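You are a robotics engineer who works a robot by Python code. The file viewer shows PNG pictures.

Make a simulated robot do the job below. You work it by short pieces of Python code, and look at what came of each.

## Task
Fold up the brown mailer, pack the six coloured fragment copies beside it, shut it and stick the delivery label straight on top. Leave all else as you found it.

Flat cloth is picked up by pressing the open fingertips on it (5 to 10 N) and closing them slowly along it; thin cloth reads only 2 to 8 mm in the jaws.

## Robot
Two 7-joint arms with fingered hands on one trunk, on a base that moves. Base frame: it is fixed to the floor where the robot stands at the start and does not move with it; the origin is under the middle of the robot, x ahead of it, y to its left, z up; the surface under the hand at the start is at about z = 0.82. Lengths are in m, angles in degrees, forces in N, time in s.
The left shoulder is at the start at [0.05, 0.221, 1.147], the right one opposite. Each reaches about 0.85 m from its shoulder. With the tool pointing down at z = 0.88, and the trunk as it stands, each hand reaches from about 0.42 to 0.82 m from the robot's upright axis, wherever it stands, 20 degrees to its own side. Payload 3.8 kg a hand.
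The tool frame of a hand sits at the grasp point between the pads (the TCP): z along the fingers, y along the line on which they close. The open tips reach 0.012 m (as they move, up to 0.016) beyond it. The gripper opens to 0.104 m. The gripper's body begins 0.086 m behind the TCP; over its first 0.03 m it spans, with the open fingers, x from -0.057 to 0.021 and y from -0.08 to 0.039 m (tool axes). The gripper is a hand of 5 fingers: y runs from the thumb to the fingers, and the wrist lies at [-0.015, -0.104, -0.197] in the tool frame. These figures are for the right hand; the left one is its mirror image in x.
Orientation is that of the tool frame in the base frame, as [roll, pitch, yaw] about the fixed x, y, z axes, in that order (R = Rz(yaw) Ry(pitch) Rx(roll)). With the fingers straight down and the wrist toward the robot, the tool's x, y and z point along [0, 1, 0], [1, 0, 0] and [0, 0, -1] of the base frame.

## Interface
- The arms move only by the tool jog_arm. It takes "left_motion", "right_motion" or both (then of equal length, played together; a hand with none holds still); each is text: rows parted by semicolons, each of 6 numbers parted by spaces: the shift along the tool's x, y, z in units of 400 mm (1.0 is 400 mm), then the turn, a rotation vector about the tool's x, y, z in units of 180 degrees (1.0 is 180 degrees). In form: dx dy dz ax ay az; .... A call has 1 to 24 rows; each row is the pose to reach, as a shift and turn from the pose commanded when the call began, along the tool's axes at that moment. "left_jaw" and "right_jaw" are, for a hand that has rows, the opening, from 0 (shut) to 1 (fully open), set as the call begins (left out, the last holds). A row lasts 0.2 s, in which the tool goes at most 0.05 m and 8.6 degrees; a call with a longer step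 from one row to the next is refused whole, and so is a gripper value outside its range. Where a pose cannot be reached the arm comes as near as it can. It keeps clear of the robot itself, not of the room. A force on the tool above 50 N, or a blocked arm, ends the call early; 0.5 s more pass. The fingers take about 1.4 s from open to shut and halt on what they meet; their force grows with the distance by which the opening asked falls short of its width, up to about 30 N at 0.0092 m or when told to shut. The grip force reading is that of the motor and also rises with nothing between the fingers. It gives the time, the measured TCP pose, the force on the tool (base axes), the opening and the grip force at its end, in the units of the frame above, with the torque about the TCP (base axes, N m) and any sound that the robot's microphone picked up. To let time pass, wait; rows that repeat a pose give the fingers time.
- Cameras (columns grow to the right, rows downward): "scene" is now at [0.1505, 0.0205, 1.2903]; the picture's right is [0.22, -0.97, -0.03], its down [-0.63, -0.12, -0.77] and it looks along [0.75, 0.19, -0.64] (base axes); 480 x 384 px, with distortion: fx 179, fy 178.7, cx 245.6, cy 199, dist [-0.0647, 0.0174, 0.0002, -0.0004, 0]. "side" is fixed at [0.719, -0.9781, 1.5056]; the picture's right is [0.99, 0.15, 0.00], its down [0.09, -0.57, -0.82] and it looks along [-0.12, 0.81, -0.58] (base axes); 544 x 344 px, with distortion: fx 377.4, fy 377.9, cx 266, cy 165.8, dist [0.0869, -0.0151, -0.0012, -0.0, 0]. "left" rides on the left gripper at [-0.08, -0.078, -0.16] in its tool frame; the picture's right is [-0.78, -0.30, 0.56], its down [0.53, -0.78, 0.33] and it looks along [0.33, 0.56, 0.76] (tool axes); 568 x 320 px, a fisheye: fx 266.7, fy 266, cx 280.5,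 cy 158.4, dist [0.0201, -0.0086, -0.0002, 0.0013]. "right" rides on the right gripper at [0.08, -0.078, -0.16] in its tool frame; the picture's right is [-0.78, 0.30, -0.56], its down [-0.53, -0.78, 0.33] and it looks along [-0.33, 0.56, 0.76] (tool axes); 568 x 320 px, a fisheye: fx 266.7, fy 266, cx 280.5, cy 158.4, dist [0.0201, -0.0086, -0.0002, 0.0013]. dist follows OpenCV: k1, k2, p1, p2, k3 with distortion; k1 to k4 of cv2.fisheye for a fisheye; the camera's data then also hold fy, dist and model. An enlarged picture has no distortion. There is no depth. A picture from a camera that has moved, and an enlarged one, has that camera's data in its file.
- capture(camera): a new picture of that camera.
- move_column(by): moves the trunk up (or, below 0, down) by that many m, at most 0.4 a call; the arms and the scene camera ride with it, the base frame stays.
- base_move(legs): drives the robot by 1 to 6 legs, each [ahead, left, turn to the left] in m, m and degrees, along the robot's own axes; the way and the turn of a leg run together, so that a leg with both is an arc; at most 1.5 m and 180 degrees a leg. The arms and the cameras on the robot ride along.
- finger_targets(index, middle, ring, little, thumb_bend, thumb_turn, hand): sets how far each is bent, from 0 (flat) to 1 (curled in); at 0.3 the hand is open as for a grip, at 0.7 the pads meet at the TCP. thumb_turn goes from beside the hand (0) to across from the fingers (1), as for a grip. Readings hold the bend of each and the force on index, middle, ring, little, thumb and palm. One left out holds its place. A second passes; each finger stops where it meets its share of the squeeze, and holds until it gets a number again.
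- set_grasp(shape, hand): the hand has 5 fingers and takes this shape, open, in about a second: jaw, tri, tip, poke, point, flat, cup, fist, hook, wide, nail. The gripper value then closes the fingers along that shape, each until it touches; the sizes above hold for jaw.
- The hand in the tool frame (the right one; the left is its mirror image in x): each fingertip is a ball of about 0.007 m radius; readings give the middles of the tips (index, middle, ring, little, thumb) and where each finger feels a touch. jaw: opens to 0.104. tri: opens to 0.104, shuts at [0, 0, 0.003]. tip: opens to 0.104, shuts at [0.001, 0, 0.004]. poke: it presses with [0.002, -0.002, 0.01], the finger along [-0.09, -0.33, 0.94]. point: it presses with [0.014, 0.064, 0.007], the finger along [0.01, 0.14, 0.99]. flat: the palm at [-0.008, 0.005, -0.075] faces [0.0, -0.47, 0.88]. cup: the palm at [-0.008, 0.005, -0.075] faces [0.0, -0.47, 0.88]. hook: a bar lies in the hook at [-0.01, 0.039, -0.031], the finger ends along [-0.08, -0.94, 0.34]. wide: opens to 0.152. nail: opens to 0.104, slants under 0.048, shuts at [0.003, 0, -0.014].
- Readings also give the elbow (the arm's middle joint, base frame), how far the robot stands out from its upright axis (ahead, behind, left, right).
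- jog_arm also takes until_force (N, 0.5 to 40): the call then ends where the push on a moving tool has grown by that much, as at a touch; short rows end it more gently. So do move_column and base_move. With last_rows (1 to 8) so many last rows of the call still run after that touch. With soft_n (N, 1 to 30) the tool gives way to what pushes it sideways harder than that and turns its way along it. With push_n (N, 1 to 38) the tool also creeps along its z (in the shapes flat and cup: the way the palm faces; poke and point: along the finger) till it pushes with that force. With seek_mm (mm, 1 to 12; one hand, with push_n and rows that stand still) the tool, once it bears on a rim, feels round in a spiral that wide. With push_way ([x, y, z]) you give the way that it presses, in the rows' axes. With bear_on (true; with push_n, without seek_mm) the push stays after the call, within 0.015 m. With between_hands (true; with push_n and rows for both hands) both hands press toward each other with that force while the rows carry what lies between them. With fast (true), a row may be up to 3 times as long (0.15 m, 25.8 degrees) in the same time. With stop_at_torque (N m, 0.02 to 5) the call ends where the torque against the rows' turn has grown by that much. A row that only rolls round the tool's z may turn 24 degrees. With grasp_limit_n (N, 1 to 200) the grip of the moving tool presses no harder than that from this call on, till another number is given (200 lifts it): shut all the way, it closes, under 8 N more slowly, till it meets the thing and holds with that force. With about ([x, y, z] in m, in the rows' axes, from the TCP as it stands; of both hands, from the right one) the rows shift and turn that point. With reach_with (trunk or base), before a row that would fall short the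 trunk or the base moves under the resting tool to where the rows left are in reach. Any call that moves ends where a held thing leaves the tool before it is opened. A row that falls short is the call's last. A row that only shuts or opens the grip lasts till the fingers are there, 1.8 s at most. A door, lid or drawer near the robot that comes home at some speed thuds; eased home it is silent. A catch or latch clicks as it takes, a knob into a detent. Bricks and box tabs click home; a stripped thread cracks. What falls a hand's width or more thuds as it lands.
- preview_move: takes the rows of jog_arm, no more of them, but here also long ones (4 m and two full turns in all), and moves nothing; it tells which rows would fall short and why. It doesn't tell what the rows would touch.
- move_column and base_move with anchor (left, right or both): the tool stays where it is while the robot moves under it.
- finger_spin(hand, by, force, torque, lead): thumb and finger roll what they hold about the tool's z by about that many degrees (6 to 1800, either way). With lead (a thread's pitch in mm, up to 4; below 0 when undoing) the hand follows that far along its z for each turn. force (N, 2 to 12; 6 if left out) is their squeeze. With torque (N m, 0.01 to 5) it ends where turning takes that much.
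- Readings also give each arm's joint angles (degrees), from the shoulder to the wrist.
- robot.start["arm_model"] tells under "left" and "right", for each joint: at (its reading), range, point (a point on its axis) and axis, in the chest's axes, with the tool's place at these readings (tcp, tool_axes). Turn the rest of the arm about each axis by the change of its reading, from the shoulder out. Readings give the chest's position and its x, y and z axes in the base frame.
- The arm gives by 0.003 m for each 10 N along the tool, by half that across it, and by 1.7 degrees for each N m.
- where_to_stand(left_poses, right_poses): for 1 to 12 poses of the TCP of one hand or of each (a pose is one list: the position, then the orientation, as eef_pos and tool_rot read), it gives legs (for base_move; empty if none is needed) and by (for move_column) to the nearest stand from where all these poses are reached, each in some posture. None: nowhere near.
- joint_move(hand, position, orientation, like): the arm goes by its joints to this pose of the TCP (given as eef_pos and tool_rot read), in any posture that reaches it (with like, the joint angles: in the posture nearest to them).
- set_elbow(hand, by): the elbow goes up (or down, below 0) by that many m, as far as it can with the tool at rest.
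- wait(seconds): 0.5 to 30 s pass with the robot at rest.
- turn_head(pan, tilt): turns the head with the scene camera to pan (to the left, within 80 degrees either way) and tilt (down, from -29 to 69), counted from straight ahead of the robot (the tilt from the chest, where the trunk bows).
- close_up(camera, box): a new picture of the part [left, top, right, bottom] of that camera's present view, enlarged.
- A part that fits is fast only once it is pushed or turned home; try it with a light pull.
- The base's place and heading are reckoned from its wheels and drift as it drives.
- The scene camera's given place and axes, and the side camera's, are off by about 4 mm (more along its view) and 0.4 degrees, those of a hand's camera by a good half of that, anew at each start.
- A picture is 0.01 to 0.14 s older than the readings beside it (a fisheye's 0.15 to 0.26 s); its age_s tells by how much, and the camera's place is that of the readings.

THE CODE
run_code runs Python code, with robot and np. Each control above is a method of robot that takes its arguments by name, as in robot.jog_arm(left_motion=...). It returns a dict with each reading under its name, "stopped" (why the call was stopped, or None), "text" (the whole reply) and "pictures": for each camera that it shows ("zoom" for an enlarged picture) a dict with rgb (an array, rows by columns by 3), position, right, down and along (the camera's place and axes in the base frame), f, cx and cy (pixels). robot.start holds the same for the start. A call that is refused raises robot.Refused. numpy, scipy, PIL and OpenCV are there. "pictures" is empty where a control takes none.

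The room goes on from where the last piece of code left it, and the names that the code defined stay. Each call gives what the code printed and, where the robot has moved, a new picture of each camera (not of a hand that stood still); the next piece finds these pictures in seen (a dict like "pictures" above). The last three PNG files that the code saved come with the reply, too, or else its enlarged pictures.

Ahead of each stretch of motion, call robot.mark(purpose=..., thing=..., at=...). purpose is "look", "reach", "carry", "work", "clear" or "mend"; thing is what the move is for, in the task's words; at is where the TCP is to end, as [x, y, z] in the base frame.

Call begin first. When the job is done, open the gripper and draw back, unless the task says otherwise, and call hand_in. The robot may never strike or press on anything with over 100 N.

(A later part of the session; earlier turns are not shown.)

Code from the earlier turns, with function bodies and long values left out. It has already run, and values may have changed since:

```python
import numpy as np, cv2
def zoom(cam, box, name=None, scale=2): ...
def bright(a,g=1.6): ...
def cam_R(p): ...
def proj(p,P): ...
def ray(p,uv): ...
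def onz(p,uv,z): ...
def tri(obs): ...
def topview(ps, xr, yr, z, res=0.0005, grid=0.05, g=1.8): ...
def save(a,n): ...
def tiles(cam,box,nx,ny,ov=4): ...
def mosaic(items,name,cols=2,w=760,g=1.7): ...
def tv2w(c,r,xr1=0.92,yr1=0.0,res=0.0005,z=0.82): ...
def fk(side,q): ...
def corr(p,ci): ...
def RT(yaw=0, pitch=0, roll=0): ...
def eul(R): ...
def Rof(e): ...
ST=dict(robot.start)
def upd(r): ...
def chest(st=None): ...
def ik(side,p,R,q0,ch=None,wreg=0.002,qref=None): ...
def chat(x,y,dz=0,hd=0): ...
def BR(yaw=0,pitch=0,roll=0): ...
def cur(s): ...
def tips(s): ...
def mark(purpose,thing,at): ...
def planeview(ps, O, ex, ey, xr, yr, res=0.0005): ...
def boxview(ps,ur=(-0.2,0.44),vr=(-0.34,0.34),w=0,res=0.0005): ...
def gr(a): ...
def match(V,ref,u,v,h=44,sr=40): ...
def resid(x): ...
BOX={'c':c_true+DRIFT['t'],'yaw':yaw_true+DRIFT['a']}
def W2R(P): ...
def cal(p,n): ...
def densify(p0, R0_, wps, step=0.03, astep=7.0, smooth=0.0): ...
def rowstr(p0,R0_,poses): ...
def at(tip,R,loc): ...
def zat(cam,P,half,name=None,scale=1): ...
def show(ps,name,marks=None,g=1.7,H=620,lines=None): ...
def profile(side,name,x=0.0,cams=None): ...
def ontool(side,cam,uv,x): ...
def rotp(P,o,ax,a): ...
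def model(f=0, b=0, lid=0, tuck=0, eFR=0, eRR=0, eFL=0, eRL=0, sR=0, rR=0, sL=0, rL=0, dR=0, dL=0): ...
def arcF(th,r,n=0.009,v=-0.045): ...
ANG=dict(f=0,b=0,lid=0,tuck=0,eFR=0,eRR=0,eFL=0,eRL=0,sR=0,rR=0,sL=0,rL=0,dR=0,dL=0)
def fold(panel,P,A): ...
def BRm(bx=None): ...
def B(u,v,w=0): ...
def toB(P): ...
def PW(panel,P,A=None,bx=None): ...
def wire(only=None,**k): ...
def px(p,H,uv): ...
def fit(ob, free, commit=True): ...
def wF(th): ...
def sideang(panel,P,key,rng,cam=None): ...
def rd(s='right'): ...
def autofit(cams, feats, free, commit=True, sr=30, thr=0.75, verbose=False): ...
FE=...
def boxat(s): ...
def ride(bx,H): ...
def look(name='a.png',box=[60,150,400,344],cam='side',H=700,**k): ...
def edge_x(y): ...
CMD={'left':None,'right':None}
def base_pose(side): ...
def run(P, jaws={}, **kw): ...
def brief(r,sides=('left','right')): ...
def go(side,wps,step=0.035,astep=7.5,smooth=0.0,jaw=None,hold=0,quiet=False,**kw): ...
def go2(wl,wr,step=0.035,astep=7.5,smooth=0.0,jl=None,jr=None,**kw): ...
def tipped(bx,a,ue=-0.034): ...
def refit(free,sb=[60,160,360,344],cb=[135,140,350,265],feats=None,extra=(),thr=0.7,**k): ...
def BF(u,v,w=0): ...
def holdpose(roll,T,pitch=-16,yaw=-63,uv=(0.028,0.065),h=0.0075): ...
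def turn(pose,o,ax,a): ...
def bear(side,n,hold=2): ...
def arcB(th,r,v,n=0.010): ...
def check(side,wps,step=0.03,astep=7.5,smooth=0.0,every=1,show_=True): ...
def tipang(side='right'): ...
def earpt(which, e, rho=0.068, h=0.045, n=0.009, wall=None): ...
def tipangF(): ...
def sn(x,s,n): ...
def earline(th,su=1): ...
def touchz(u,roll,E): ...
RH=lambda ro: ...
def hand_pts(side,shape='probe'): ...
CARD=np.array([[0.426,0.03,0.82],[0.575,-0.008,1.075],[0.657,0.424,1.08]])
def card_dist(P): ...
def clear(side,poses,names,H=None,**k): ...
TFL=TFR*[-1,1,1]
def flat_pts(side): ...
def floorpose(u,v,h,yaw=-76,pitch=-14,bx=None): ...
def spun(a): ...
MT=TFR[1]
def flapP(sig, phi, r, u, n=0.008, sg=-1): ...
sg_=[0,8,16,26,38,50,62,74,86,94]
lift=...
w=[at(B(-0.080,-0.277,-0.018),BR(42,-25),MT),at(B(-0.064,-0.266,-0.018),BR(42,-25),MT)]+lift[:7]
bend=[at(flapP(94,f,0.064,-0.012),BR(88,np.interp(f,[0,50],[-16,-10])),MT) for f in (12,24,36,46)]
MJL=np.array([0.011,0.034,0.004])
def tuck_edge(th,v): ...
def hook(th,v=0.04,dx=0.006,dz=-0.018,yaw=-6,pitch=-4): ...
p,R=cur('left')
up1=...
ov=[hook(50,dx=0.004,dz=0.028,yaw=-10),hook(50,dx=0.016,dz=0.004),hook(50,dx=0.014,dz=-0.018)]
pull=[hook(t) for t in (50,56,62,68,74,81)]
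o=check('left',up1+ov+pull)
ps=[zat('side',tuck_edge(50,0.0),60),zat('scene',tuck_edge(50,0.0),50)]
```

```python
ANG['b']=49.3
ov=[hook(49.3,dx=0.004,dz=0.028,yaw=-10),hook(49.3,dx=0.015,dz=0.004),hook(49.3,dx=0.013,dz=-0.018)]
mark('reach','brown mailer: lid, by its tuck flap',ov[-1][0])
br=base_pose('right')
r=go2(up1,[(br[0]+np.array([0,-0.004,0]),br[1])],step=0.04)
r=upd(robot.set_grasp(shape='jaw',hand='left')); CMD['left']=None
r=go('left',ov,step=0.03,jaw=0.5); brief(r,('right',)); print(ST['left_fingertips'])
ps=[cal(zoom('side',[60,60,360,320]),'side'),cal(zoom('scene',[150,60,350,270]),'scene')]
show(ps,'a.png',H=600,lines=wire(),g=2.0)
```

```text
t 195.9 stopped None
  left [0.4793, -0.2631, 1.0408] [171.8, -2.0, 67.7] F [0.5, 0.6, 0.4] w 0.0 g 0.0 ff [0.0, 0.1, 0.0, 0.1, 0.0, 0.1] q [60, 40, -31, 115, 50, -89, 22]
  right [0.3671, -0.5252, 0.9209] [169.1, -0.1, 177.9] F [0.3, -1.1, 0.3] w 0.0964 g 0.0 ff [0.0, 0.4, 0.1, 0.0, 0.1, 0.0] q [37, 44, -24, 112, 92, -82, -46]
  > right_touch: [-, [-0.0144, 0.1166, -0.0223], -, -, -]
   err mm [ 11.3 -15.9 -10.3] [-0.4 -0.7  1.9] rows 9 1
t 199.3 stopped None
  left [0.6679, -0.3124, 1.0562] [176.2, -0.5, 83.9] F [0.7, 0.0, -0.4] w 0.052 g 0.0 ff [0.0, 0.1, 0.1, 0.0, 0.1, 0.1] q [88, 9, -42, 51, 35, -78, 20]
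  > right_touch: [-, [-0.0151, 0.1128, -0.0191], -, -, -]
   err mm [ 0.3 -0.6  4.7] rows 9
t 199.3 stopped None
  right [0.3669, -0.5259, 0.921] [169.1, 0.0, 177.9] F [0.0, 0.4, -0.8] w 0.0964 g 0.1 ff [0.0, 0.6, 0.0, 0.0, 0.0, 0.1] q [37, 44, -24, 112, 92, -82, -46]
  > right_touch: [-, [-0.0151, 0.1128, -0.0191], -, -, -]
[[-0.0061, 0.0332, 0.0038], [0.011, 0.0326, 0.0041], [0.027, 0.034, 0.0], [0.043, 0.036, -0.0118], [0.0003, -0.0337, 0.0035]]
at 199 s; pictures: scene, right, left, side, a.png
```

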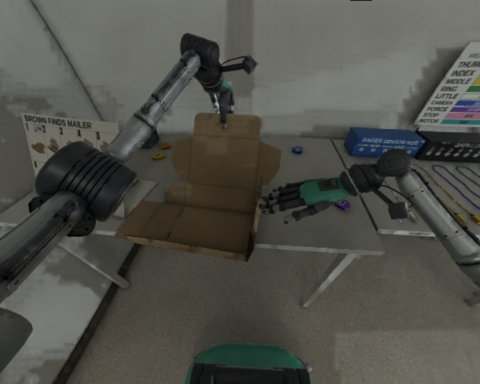

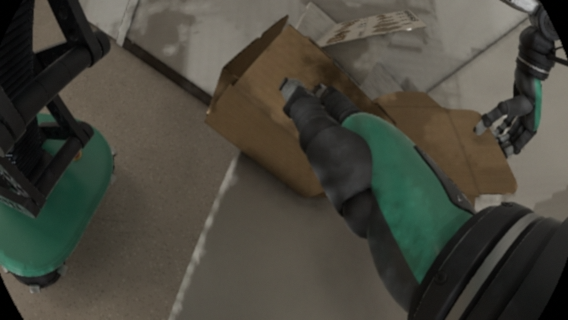

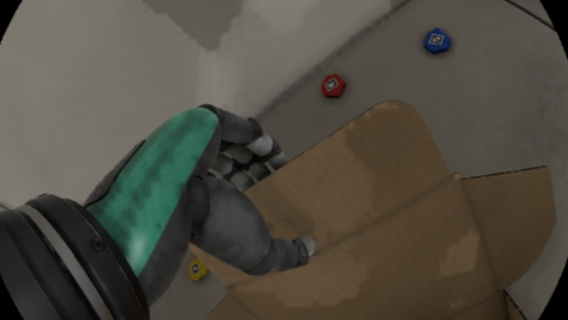

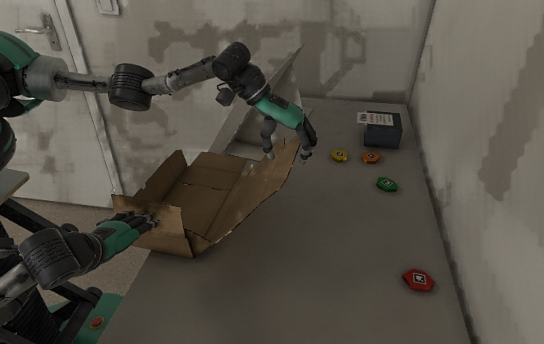

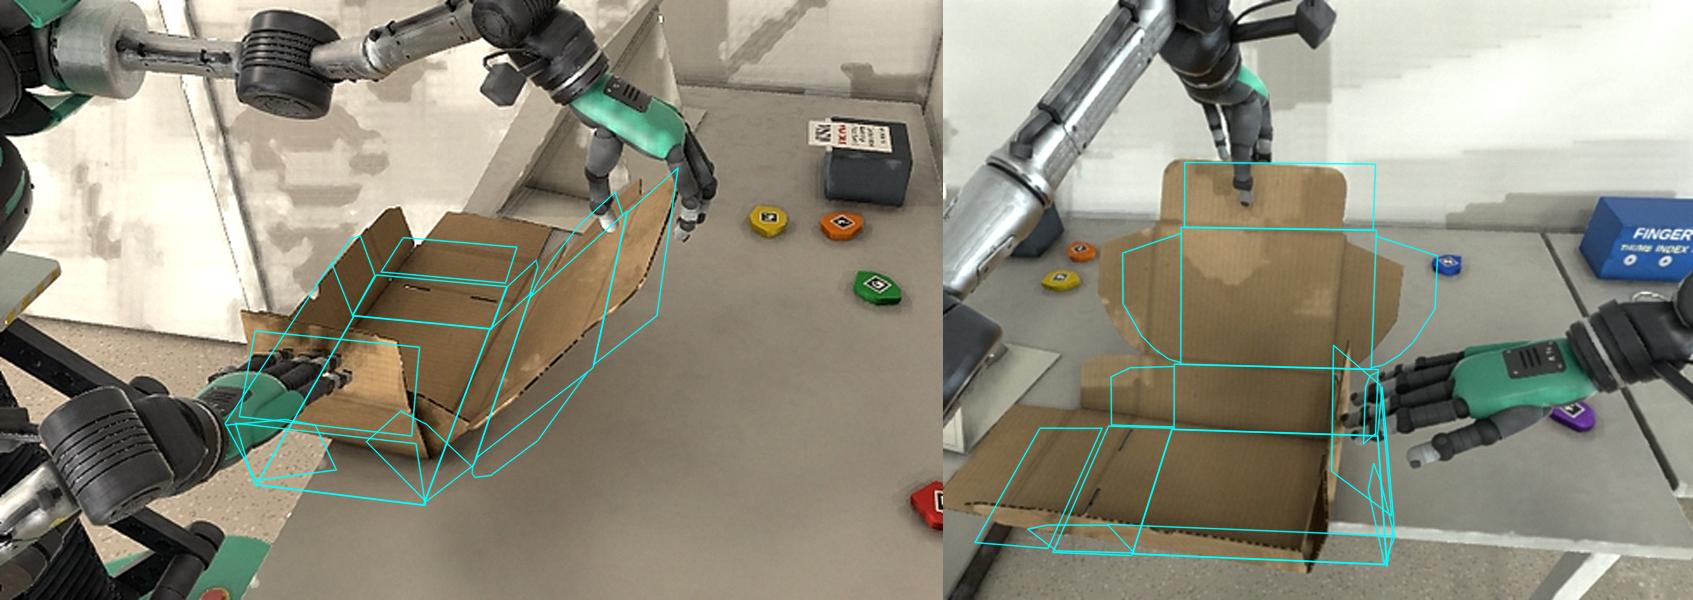

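```python
BOX['c']=np.array([0.402,-0.287,0.8222]); BOX['yaw']=-6; ANG.update(sR=72,rR=20,b=50)
ob=refit(['x','y','yaw','b'],sb=[100,120,320,300],cb=[110,100,300,270],feats=[f for f in FE if f[0] not in('iR','eRR') and not (f[0]=='base' and f[2]<0)],extra=('left',))
ps=[cal(zoom('side',[90,110,330,290]),'side'),cal(zoom('scene',[90,110,310,280]),'scene')]
CL=[np.array([CARD[0],CARD[1],CARD[2]])]
show(ps,'a.png',H=620,lines=wire()+CL,g=2.0)
ps=[zat('side',np.array([0.46,0.02,0.83]),40),zat('scene',np.array([0.46,0.02,0.83]),40)]
show(ps,'b.png',H=500,lines=CL,g=2.0)
```

```text
20 features
fit {'c': array([ 0.3977, -0.279 ,  0.8222]), 'yaw': -7.05, 'pitch': 0.0, 'roll': 0.0} {'b': 49.9} res [1.5 0.8 2.2 1.8 1.2 8.9 1.3 0.8 1.1 2.2 3.5 1.4 2.5 1.5 1.8 1.9 2.8 3.1 1.3 2.8]
at 199 s; pictures: a.png, b.png
```

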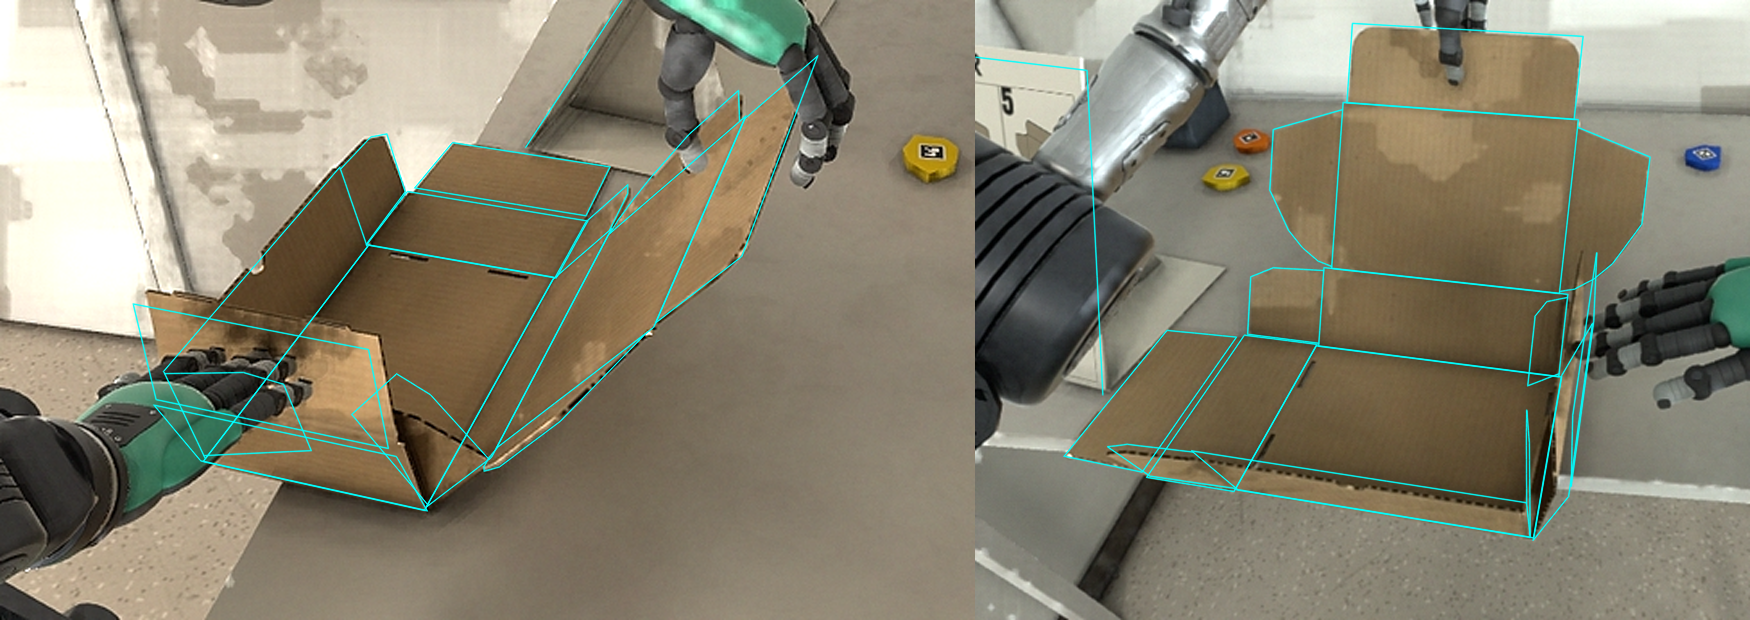

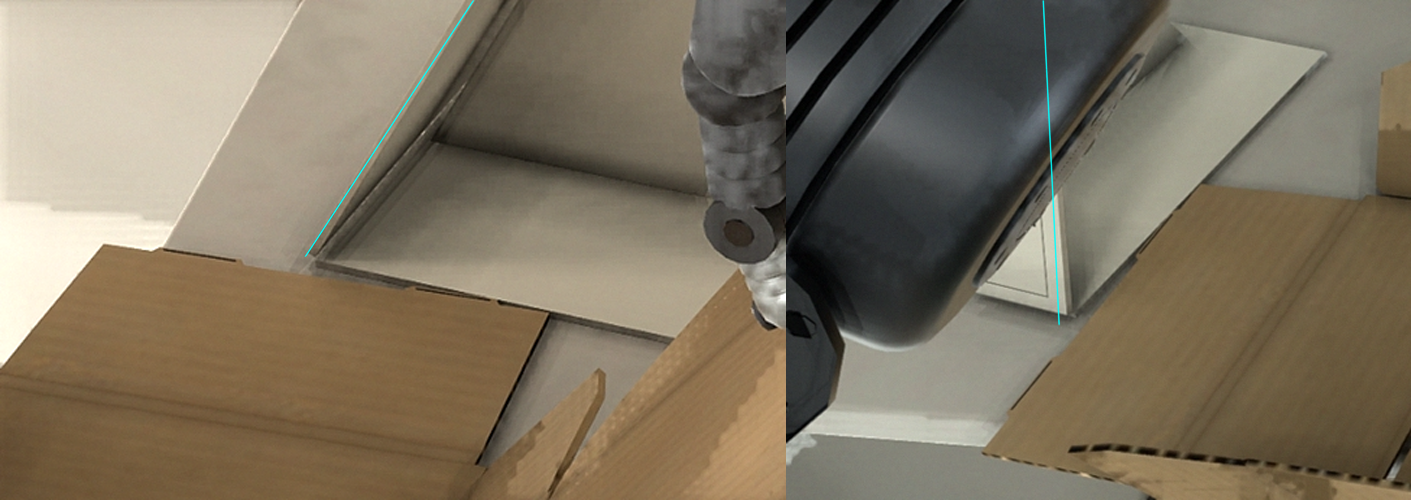

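```python
ANG.update(sR=78,rR=20,b=49.5,eRR=85,eFR=88)
m=tips('left')[1]; print(toB(m), toB(tuck_edge(49.5,0)))
v0=toB(m)[1]
pull=[hook(t,v=v0,dx=0.005,dz=-0.019,yaw=1) for t in (49.5,54,58,62)]
mark('work','brown mailer: stand the rear wall and lid up',hook(81,v=v0)[0])
r=go('left',pull,step=0.016); brief(r,('right',))
ANG['b']=61
ob=refit(['x','y','yaw','b'],sb=[100,110,320,300],cb=[110,90,300,270],feats=[f for f in FE if f[0] not in('iR','eRR') and not (f[0]=='base' and f[2]<0)])
ps=[cal(zoom('side',[90,90,330,290]),'side'),cal(zoom('scene',[90,90,310,280]),'scene')]
show(ps,'a.png',H=620,lines=wire()+CL,g=2.0)
```

```text
[0.3048 0.0115 0.2322] [0.2944 0.     0.2464]
t 200.9 stopped None
  left [0.6029, -0.3047, 1.0889] [175.8, 0.4, 84.1] F [-0.2, 0.4, 0.8] w 0.052 g 0.1 ff [0.0, 0.0, 0.1, 0.2, 0.0, 0.0] q [83, 18, -41, 75, 38, -90, 27]
  > right_touch: [-, [-0.0144, 0.1164, -0.0221], -, -, -]
   err mm [-0.4 -0.9 -2. ] rows 5
t 200.9 stopped None
  right [0.3671, -0.5258, 0.9208] [169.2, -0.1, 177.9] F [-0.7, -0.6, 1.5] w 0.0964 g 0.1 ff [0.1, 0.7, 0.1, 0.0, 0.0, 0.0] q [37, 44, -24, 112, 92, -82, -46]
  > right_touch: [-, [-0.0144, 0.1164, -0.0221], -, -, -]
12 features
fit {'c': array([ 0.397 , -0.278 ,  0.8222]), 'yaw': -7.3, 'pitch': 0.0, 'roll': 0.0} {'b': 60.8} res [ 1.2  0.8  2.7 19.6  1.4  1.6  1.6  2.4 16.5  2.7  3.5  2.9]
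at 201 s; pictures: scene, left, side, a.png
```

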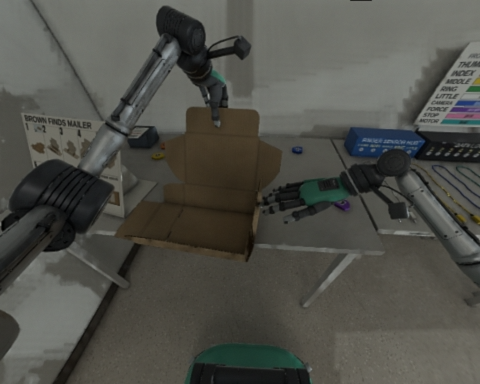

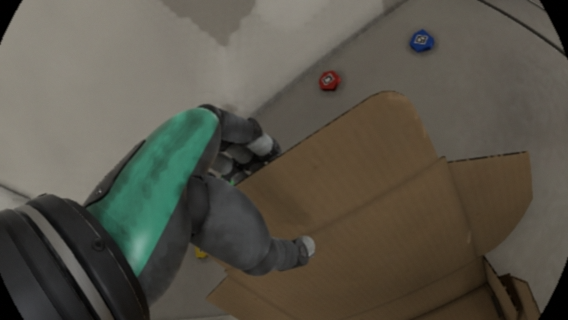

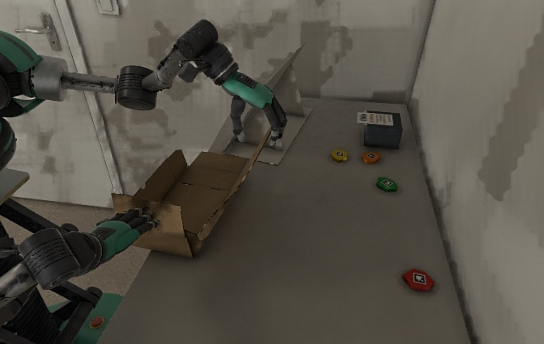

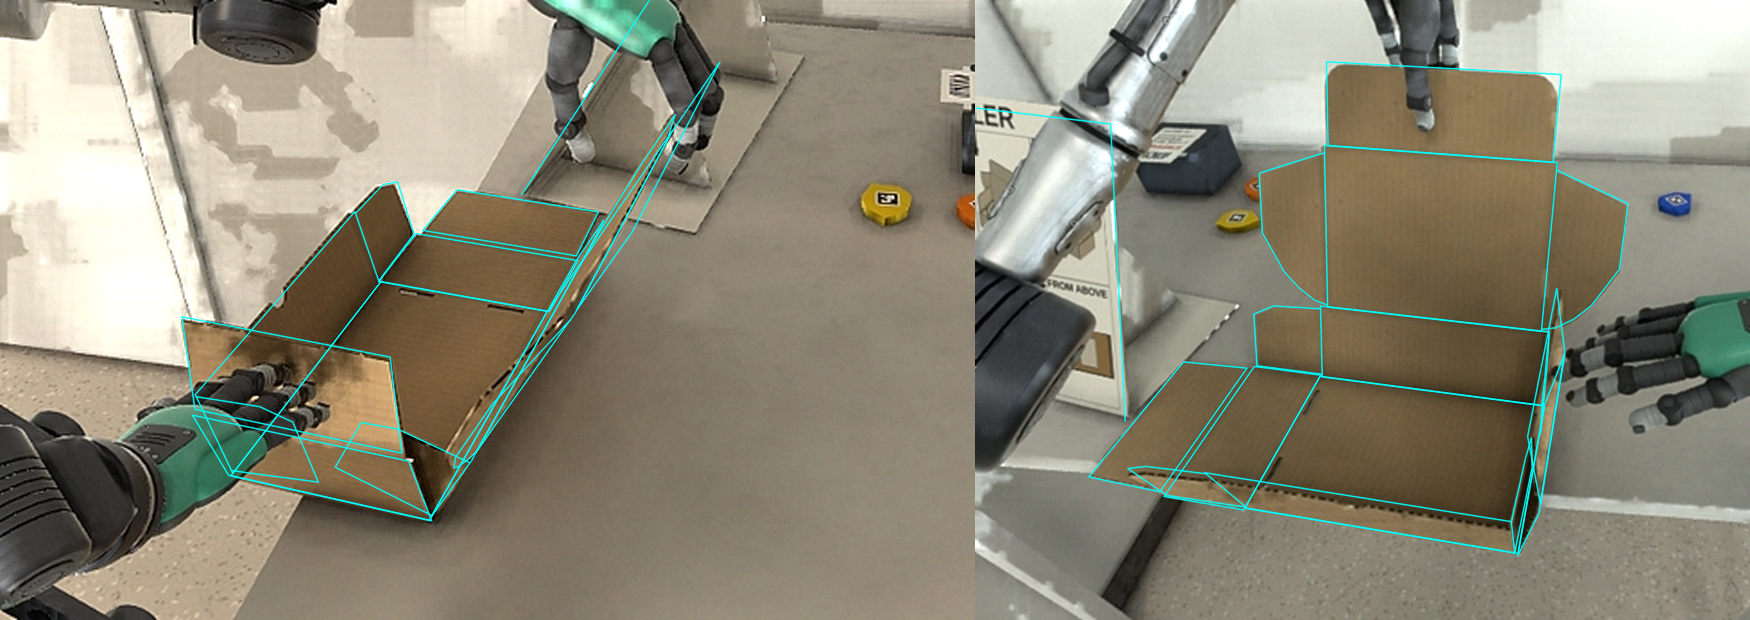

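```python
pull=[hook(t,v=v0,dx=0.006,dz=d,yaw=1,pitch=-2) for t,d in ((66,-0.020),(70,-0.022),(74,-0.024),(78,-0.026))]
r=go('left',pull,step=0.02)
p,R=cur('left'); e=tuck_edge(78,v0); print(toB(p),toB(e))
th=82.6; tp=PW('tuck',(0.408-0.024,toB(p)[1]),dict(ANG,b=th))[0]; print(toB(tp))
r=go('left',[(tp,R)],jaw=0.0,hold=3); brief(r,('right',))
ANG['b']=82.6
ob=refit(['x','y','yaw','b'],sb=[100,90,320,300],cb=[110,80,300,270],feats=[f for f in FE if f[0] not in('iR','eRR') and not (f[0]=='base' and f[2]<0)])
ps=[cal(zoom('side',[70,60,330,290]),'side'),cal(zoom('scene',[90,70,310,280]),'scene')]
show(ps,'a.png',H=620,lines=wire()+CL,g=2.0)
```

```text
t 202.4 stopped None
  left [0.5211, -0.2929, 1.1149] [178.0, -0.3, 83.9] F [0.9, 0.9, -0.5] w 0.052 g 0.0 ff [0.0, 0.0, 0.1, 0.0, 0.0, 0.1] q [79, 24, -37, 95, 42, -105, 33]
  > right_touch: [-, [-0.015, 0.1104, -0.0147], -, -, -]
   err mm [ 1.7  0.1 -1. ] rows 5
[0.125  0.001  0.2927] [0.1514 0.0115 0.3169]
[0.1226 0.001  0.2975]
t 203.7 stopped None
  left [0.5171, -0.2917, 1.1197] [178.1, -0.3, 83.6] F [0.4, 0.6, 0.0] w 0.0217 g 0.1 ff [0.0, 0.1, 0.0, 0.0, 0.1, 0.0] q [80, 24, -36, 95, 42, -105, 33]
  > left_mean force: [-0.02, -0.09, 0.14]
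  > right_mean force: [0.04, -0.57, -0.1]
  > right_touch: [-, [-0.0146, 0.1152, -0.0211], -, -, -]
   err mm [-1.6  0.9 -0. ] rows 4
t 203.7 stopped None
  right [0.3671, -0.5257, 0.9209] [169.2, -0.1, 177.9] F [0.0, -0.9, 1.0] w 0.0964 g 0.1 ff [0.0, 0.6, 0.0, 0.1, 0.0, 0.1] q [37, 44, -24, 112, 92, -82, -46]
  > left_mean force: [-0.02, -0.09, 0.14]
  > right_mean force: [0.04, -0.57, -0.1]
  > right_touch: [-, [-0.0146, 0.1152, -0.0211], -, -, -]
8 features
fit {'c': array([ 0.3919, -0.2777,  0.8222]), 'yaw': -8.37, 'pitch': 0.0, 'roll': 0.0} {'b': 82.0} res [6.7 2.2 1.2 1.4 1.3 4.3 4.1 4.9]
at 204 s; pictures: scene, left, side, a.png
```

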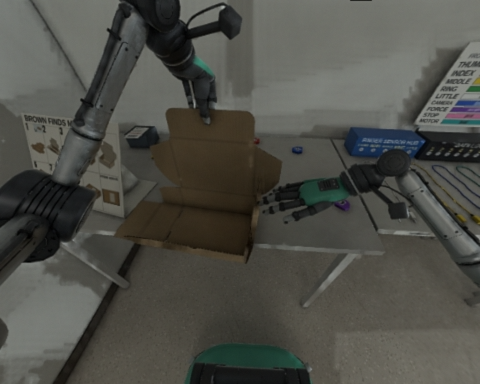

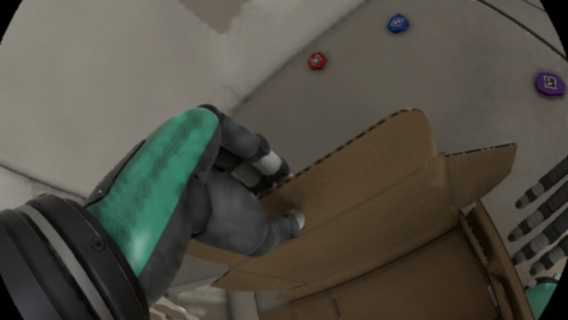

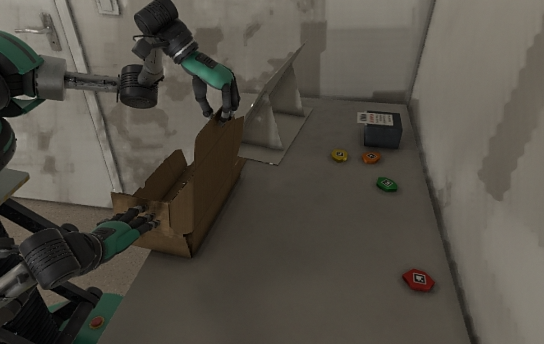

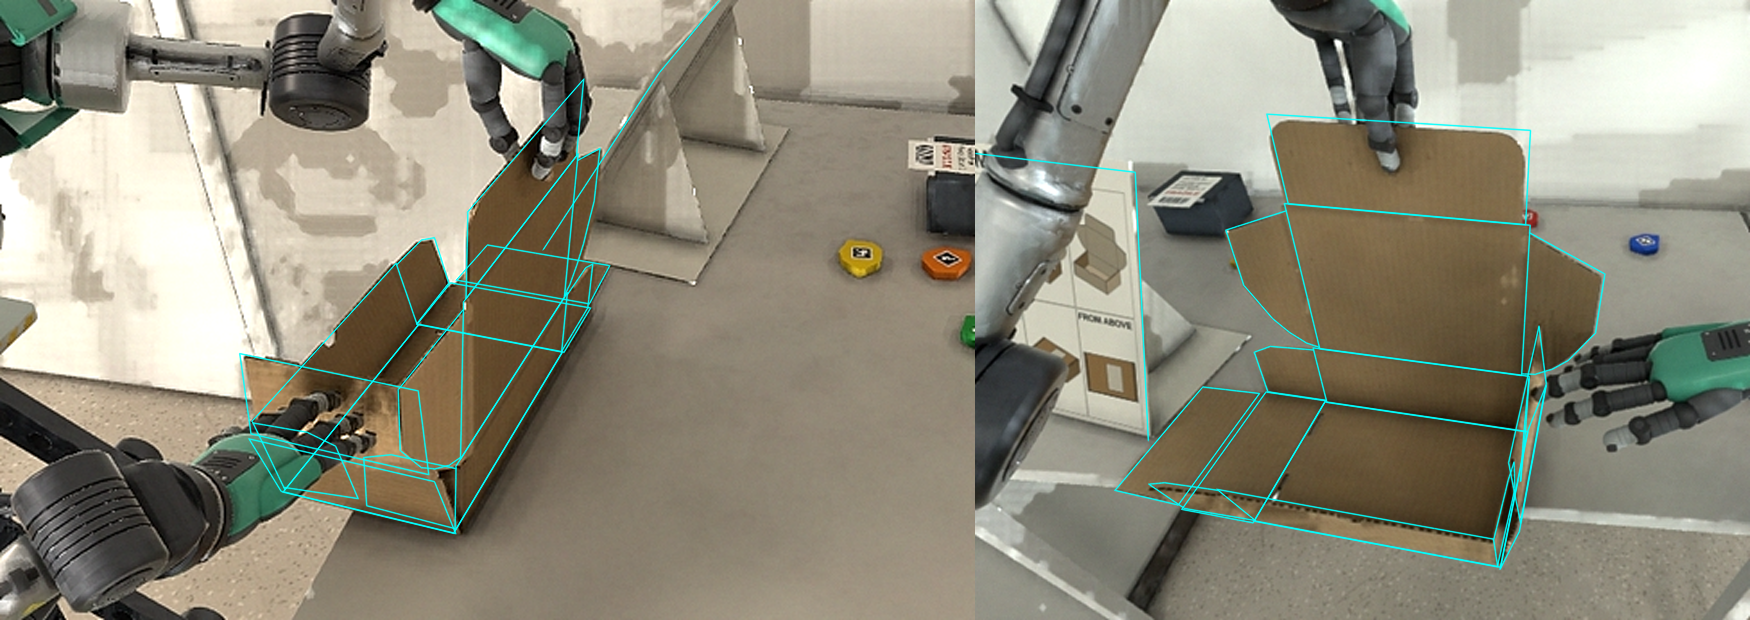

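```python
pl,Rl=cur('left'); pr,Rr=cur('right')
d=np.array([0.004,-0.052,0.0])
tl=turn((pl,Rl),pl,[0,0,1],4); tr=turn((pr,Rr),pl,[0,0,1],2)
mark('mend','brown mailer: slide it clear of the card',tl[0]+d)
r=go2([(pl,Rl),(tl[0]+d,tl[1])],[(pr+np.array([0,-0.004,0]),Rr),(tr[0]+d+np.array([0,-0.008,0]),Rr)],step=0.012)
BOX['c']=BOX['c']+d+np.array([0,-0.008,0]); BOX['yaw']+=4
FL=[f for f in FE if f[0] not in('iR','eRR') and not (f[0]=='base' and f[2]<0)]
ob=refit(['x','y','yaw','b'],sb=[90,90,320,320],cb=[120,80,320,270],feats=FL,extra=('left',))
ps=[cal(zoom('side',[60,70,330,310]),'side'),cal(zoom('scene',[110,70,330,280]),'scene')]
show(ps,'a.png',H=620,lines=wire()+CL,g=2.0)
```

```text
t 206.0 stopped None
  left [0.5206, -0.3435, 1.1193] [178.3, -0.3, 87.4] F [-0.1, 0.2, -0.8] w 0.0005 g 30.2 ff [14.2, 8.5, 2.6, 1.4, 26.6, 0.0] q [83, 16, -41, 91, 37, -107, 40]
  right [0.3804, -0.592, 0.9199] [169.1, -0.1, 177.9] F [0.1, 0.2, 0.1] w 0.0964 g 0.0 ff [0.1, 0.7, 0.0, 0.0, 0.1, 0.0] q [35, 49, -18, 106, 98, -86, -55]
  > left_touch: [[-0.0063, 0.0011, 0.0017], [0.0081, -0.0013, 0.0021], [0.0266, -0.0015, -0.0012], [0.0423, -0.0017, -0.0132], [-0.0006, -0.0036, 0.0029]]
  > right_touch: [-, [-0.0073, 0.1131, -0.0167], -, -, -]
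   err mm [-0.5  0.2 -0.4] [ 1.  -1.2 -1. ] rows 5 6
5 features
fit {'c': array([ 0.4239, -0.3341,  0.8222]), 'yaw': -2.88, 'pitch': 0.0, 'roll': 0.0} {'b': 88.1} res [10.5  6.6  0.9 14.7  4.1]
at 206 s; pictures: scene, right, left, side, a.png
```

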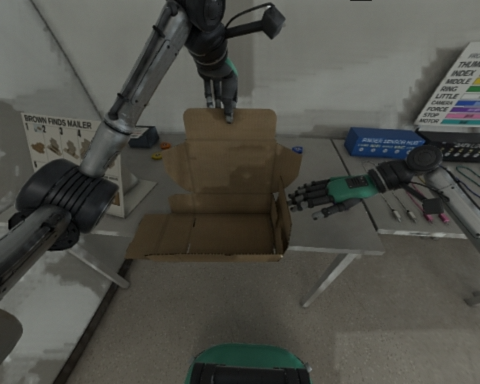

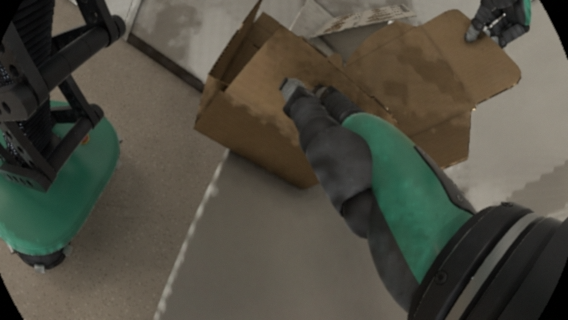

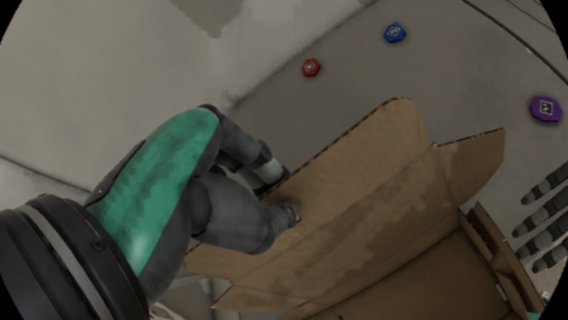

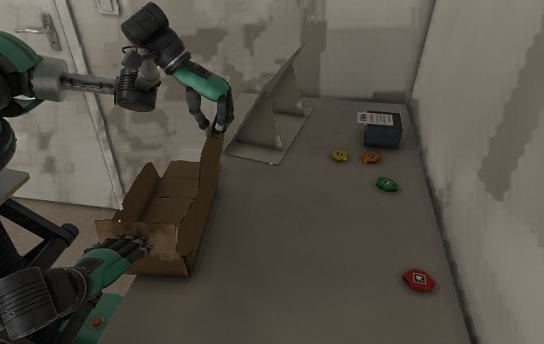

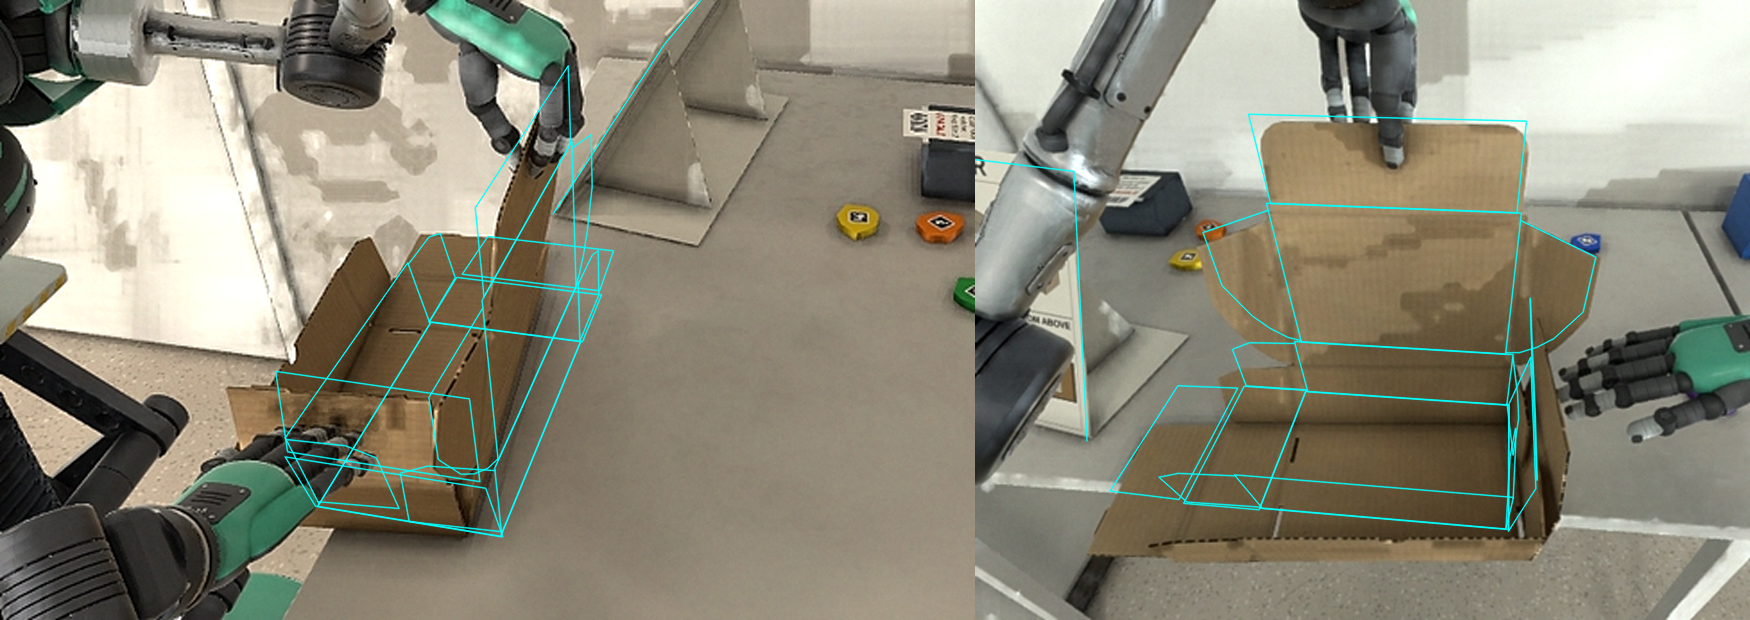

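```python
BOX['c']=np.array([0.385,-0.337,0.8222]); BOX['yaw']=1.0; ANG['b']=80
cs=[[cal(p,'side') for p in tiles('side',[90,90,320,320],3,2)],[cal(p,'scene') for p in tiles('scene',[115,80,320,270],3,2)],[cal(p,'left') for p in tiles('left',[200,0,568,320],3,2)],[cal(p,'right') for p in tiles('right',[150,0,568,250],3,2)]]
def robust(cs,feats,free,**k):
    sv=(dict(BOX),dict(ANG)); ob=autofit(cs,feats,free,commit=False,**k)
    while len(ob)>3:
        fit(ob,free,commit=True)
        e=[np.linalg.norm(np.cross(PW(pn,P)[0]-p['position'],ray(p,uv)[0])) for p,uv,pn,P in ob]
        if max(e)<0.005: break
        ob.pop(int(np.argmax(e)))
    return ob
ob=robust(cs,FL,['x','y','yaw','b'],thr=0.7)
ps=[cal(zoom('side',[60,70,330,310]),'side'),cal(zoom('scene',[110,70,330,280]),'scene')]
show(ps,'a.png',H=620,lines=wire()+CL,g=2.0)
ps=[zat('left',B(0.0,-0.13,0.06),60),zat('right',B(0.0,-0.13,0.06),120)]
show(ps,'b.png',H=620,lines=wire(),g=2.0)
```

```text
21 features
fit {'c': array([ 0.3775, -0.3427,  0.8222]), 'yaw': 1.36, 'pitch': 0.0, 'roll': 0.0} {'b': 78.0} res [ 4.5 18.8  3.8  2.1  4.3  4.   1.7  0.2  2.   6.1  4.   4.3  2.3  6.2  3.7  4.   4.1  2.7  5.7  3.   6. ]
fit {'c': array([ 0.3775, -0.3427,  0.8222]), 'yaw': 1.36, 'pitch': 0.0, 'roll': 0.0} {'b': 78.0} res [ 4.5 18.8  3.8  2.1  4.3  4.   1.7  0.2  2.   6.1  4.   4.3  2.3  6.2  3.7  4.   4.1  2.7  5.7  3.   6. ]
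fit {'c': array([ 0.3764, -0.3433,  0.8222]), 'yaw': 1.17, 'pitch': 0.0, 'roll': 0.0} {'b': 77.8} res [3.9 4.2 2.5 4.9 3.9 2.4 0.9 0.9 5.  4.  4.6 1.4 6.9 2.7 4.2 4.2 2.4 5.3 3.  5.6]
fit {'c': array([ 0.3754, -0.3429,  0.8222]), 'yaw': 0.92, 'pitch': 0.0, 'roll': 0.0} {'b': 77.1} res [3.5 4.9 3.  4.9 4.  2.5 1.9 0.5 5.  3.4 4.4 1.5 3.1 3.9 4.  1.6 4.8 3.8 4.4]
at 206 s; pictures: a.png, b.png
```

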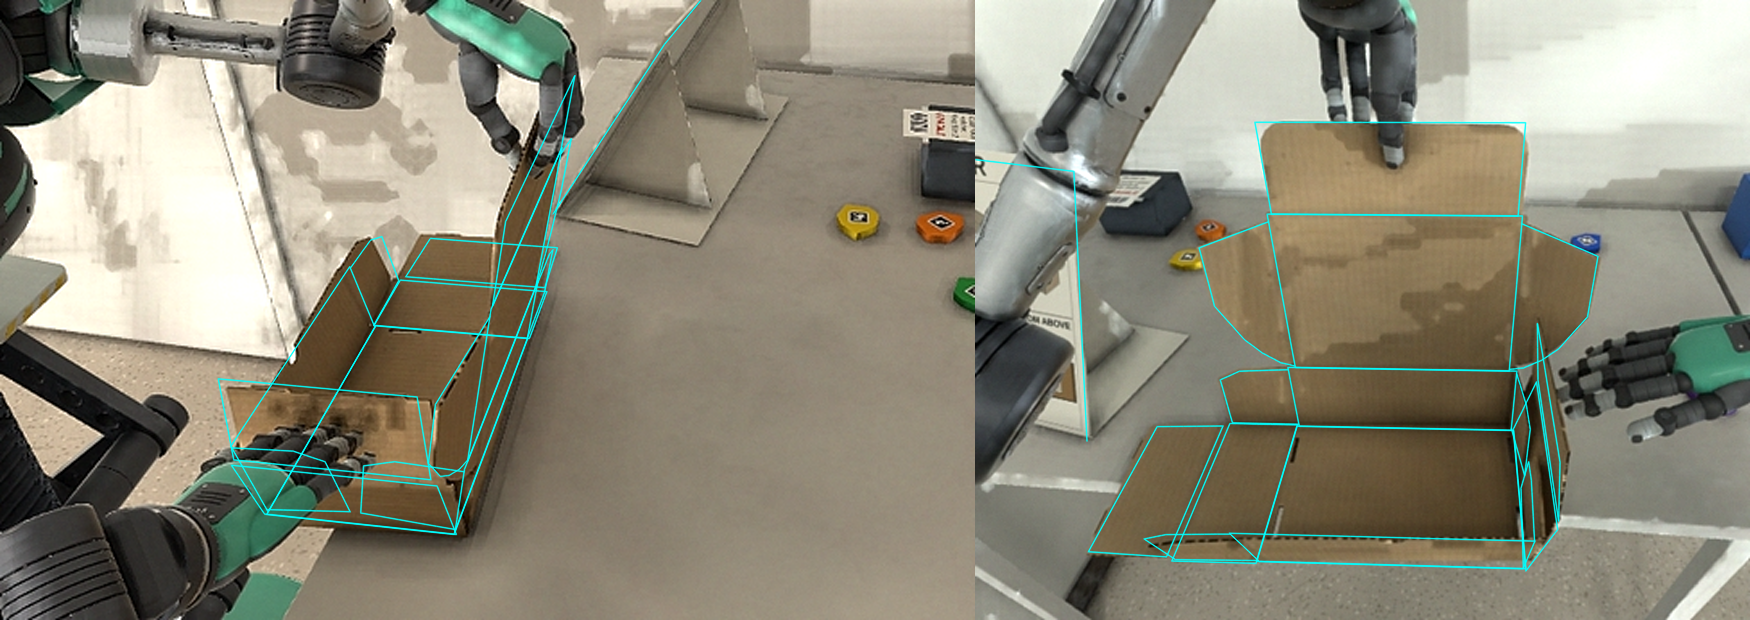

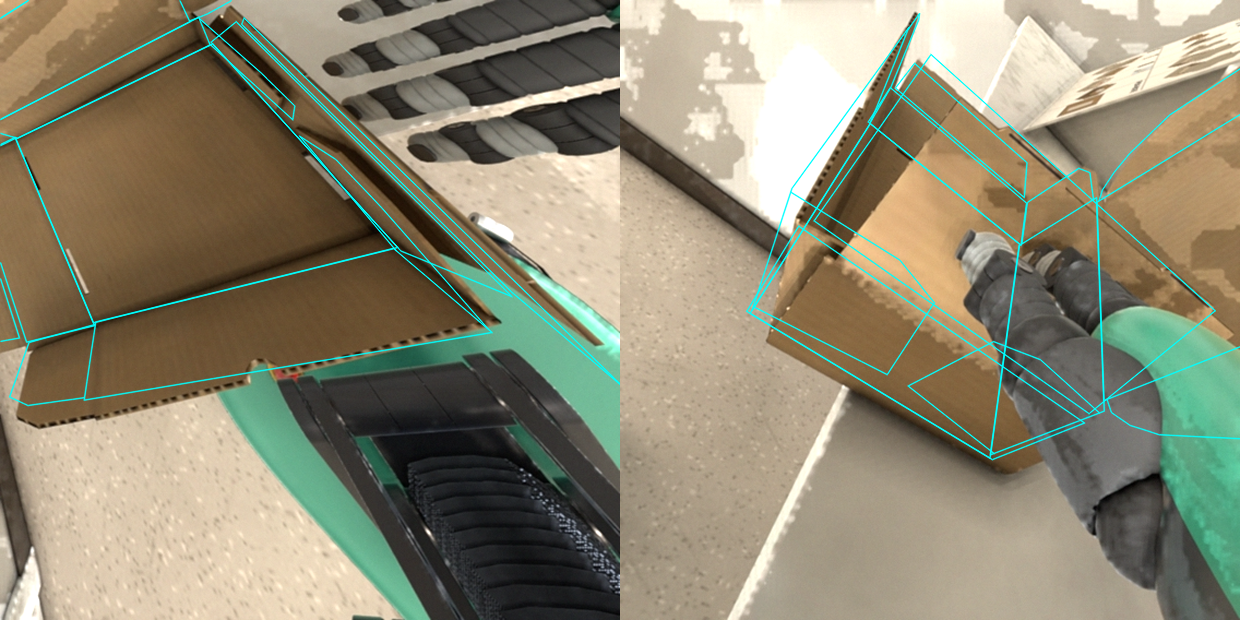

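```python
BOX['c']=np.array([0.378,-0.3455,0.8222]); BOX['yaw']=3.2; ANG.update(b=78,f=79)
pl,Rl=cur('left'); vb=toB(pl)[1]; K=B(0.084,vb,0); rad=np.linalg.norm(pl-K); th0=np.degrees(np.arctan2(toB(pl)[2],toB(pl)[0]-0.084)); print(rad,th0)
def lidpose(th,dr=0,pitch=-3): 
    t=np.radians(th); return (B(0.084+(rad+dr)*np.cos(t),vb,(rad+dr)*np.sin(t)),RT(-2.6,pitch))
w=[lidpose(th0,-0.003,-2),lidpose(81,-0.003),lidpose(83.5,-0.003),lidpose(86,-0.003,-4)]
mark('work','brown mailer: hold the rear wall upright',w[-1][0])
r=go('left',w,step=0.012)
r=bear('left',6,hold=3); brief(r,('right',))
ANG['b']=86
cs=[[cal(p,'side') for p in tiles('side',[90,90,320,320],3,2)],[cal(p,'scene') for p in tiles('scene',[115,80,320,270],3,2)],[cal(p,'left') for p in tiles('left',[200,0,568,320],3,2)]]
ob=robust(cs,[f for f in FL if f[0]!='dR'],['x','y','yaw','b'],thr=0.7)
ps=[cal(zoom('side',[60,70,330,310]),'side'),cal(zoom('scene',[110,70,330,280]),'scene')]
show(ps,'a.png',H=620,lines=wire()+CL,g=2.0)
ps=[zat('left',B(0.0,-0.13,0.06),60),zat('right',B(0.0,-0.13,0.06),120)]
show(ps,'b.png',H=620,lines=wire(),g=2.0)
```

```text
0.30280258873482135 78.86275412056693
t 207.3 stopped None
  left [0.4834, -0.345, 1.1229] [176.0, 0.1, 87.4] F [0.7, 1.4, 0.7] w 0.0 g 30.1 ff [13.2, 10.6, 2.2, 0.4, 26.1, 0.0] q [82, 21, -44, 102, 41, -109, 47]
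  > left_touch: [[-0.0057, 0.001, 0.0032], [0.008, -0.0013, 0.0029], [0.0274, -0.0027, -0.001], [0.0407, -0.003, -0.0131], [0.0, -0.0028, 0.0024]]
  > right_touch: [-, [-0.0066, 0.1166, -0.0211], -, -, -]
   err mm [0.3 0.6 1.6] rows 4
t 208.4 stopped None
  left [0.4842, -0.3444, 1.1203] [175.9, 0.2, 87.4] F [0.4, 2.0, 4.8] w 0.0 g 30.1 ff [13.9, 10.8, 1.6, 1.2, 27.3, 0.0] q [82, 22, -43, 102, 41, -109, 47]
  > left_mean force: [0.06, 2.44, 3.94]
  > left_still pressing with: 6
  > left_touch: [[-0.006, 0.0002, 0.0029], [0.0083, -0.0006, 0.0035], [0.0269, -0.0026, -0.0008], [0.0415, -0.0038, -0.0134], [-0.0001, -0.0033, 0.0026]]
  > right_mean force: [0.12, -0.75, 0.41]
  > right_touch: [-, [-0.0062, 0.1137, -0.0184], -, -, -]
   err mm [ 0.8  0.6 -2.6] rows 4
t 208.4 stopped None
  right [0.3798, -0.591, 0.9211] [169.1, -0.1, 177.9] F [0.2, -0.4, 0.7] w 0.0964 g 0.0 ff [0.0, 0.5, 0.0, 0.0, 0.0, 0.0] q [35, 50, -19, 106, 99, -85, -55]
  > left_mean force: [0.06, 2.44, 3.94]
  > left_still pressing with: 6
  > left_touch: [[-0.006, 0.0002, 0.0029], [0.0083, -0.0006, 0.0035], [0.0269, -0.0026, -0.0008], [0.0415, -0.0038, -0.0134], [-0.0001, -0.0033, 0.0026]]
  > right_mean force: [0.12, -0.75, 0.41]
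  > right_touch: [-, [-0.0062, 0.1137, -0.0184], -, -, -]
18 features
fit {'c': array([ 0.3744, -0.3522,  0.8222]), 'yaw': 4.33, 'pitch': 0.0, 'roll': 0.0} {'b': 85.7} res [0.8 2.5 4.2 6.6 1.7 1.8 1.6 2.5 1.7 2.8 3.  3.8 3.7 1.5 7.7 1.6 0.7 0.5]
fit {'c': array([ 0.3744, -0.3522,  0.8222]), 'yaw': 4.33, 'pitch': 0.0, 'roll': 0.0} {'b': 85.7} res [0.8 2.5 4.2 6.6 1.7 1.8 1.6 2.5 1.7 2.8 3.  3.8 3.7 1.5 7.7 1.6 0.7 0.5]
fit {'c': array([ 0.3741, -0.3527,  0.8222]), 'yaw': 4.31, 'pitch': 0.0, 'roll': 0.0} {'b': 85.7} res [0.4 2.3 4.  7.  1.7 1.4 1.3 2.3 1.3 2.4 2.7 3.4 4.2 1.9 1.8 0.5 0.7]
fit {'c': array([ 0.3738, -0.353 ,  0.8222]), 'yaw': 4.35, 'pitch': 0.0, 'roll': 0.0} {'b': 85.7} res [0.2 1.8 3.4 1.9 1.3 1.1 1.8 1.3 2.2 2.4 3.2 4.7 2.3 2.4 0.3 1.1]
at 208 s; pictures: scene, left, side, a.png, b.png
```

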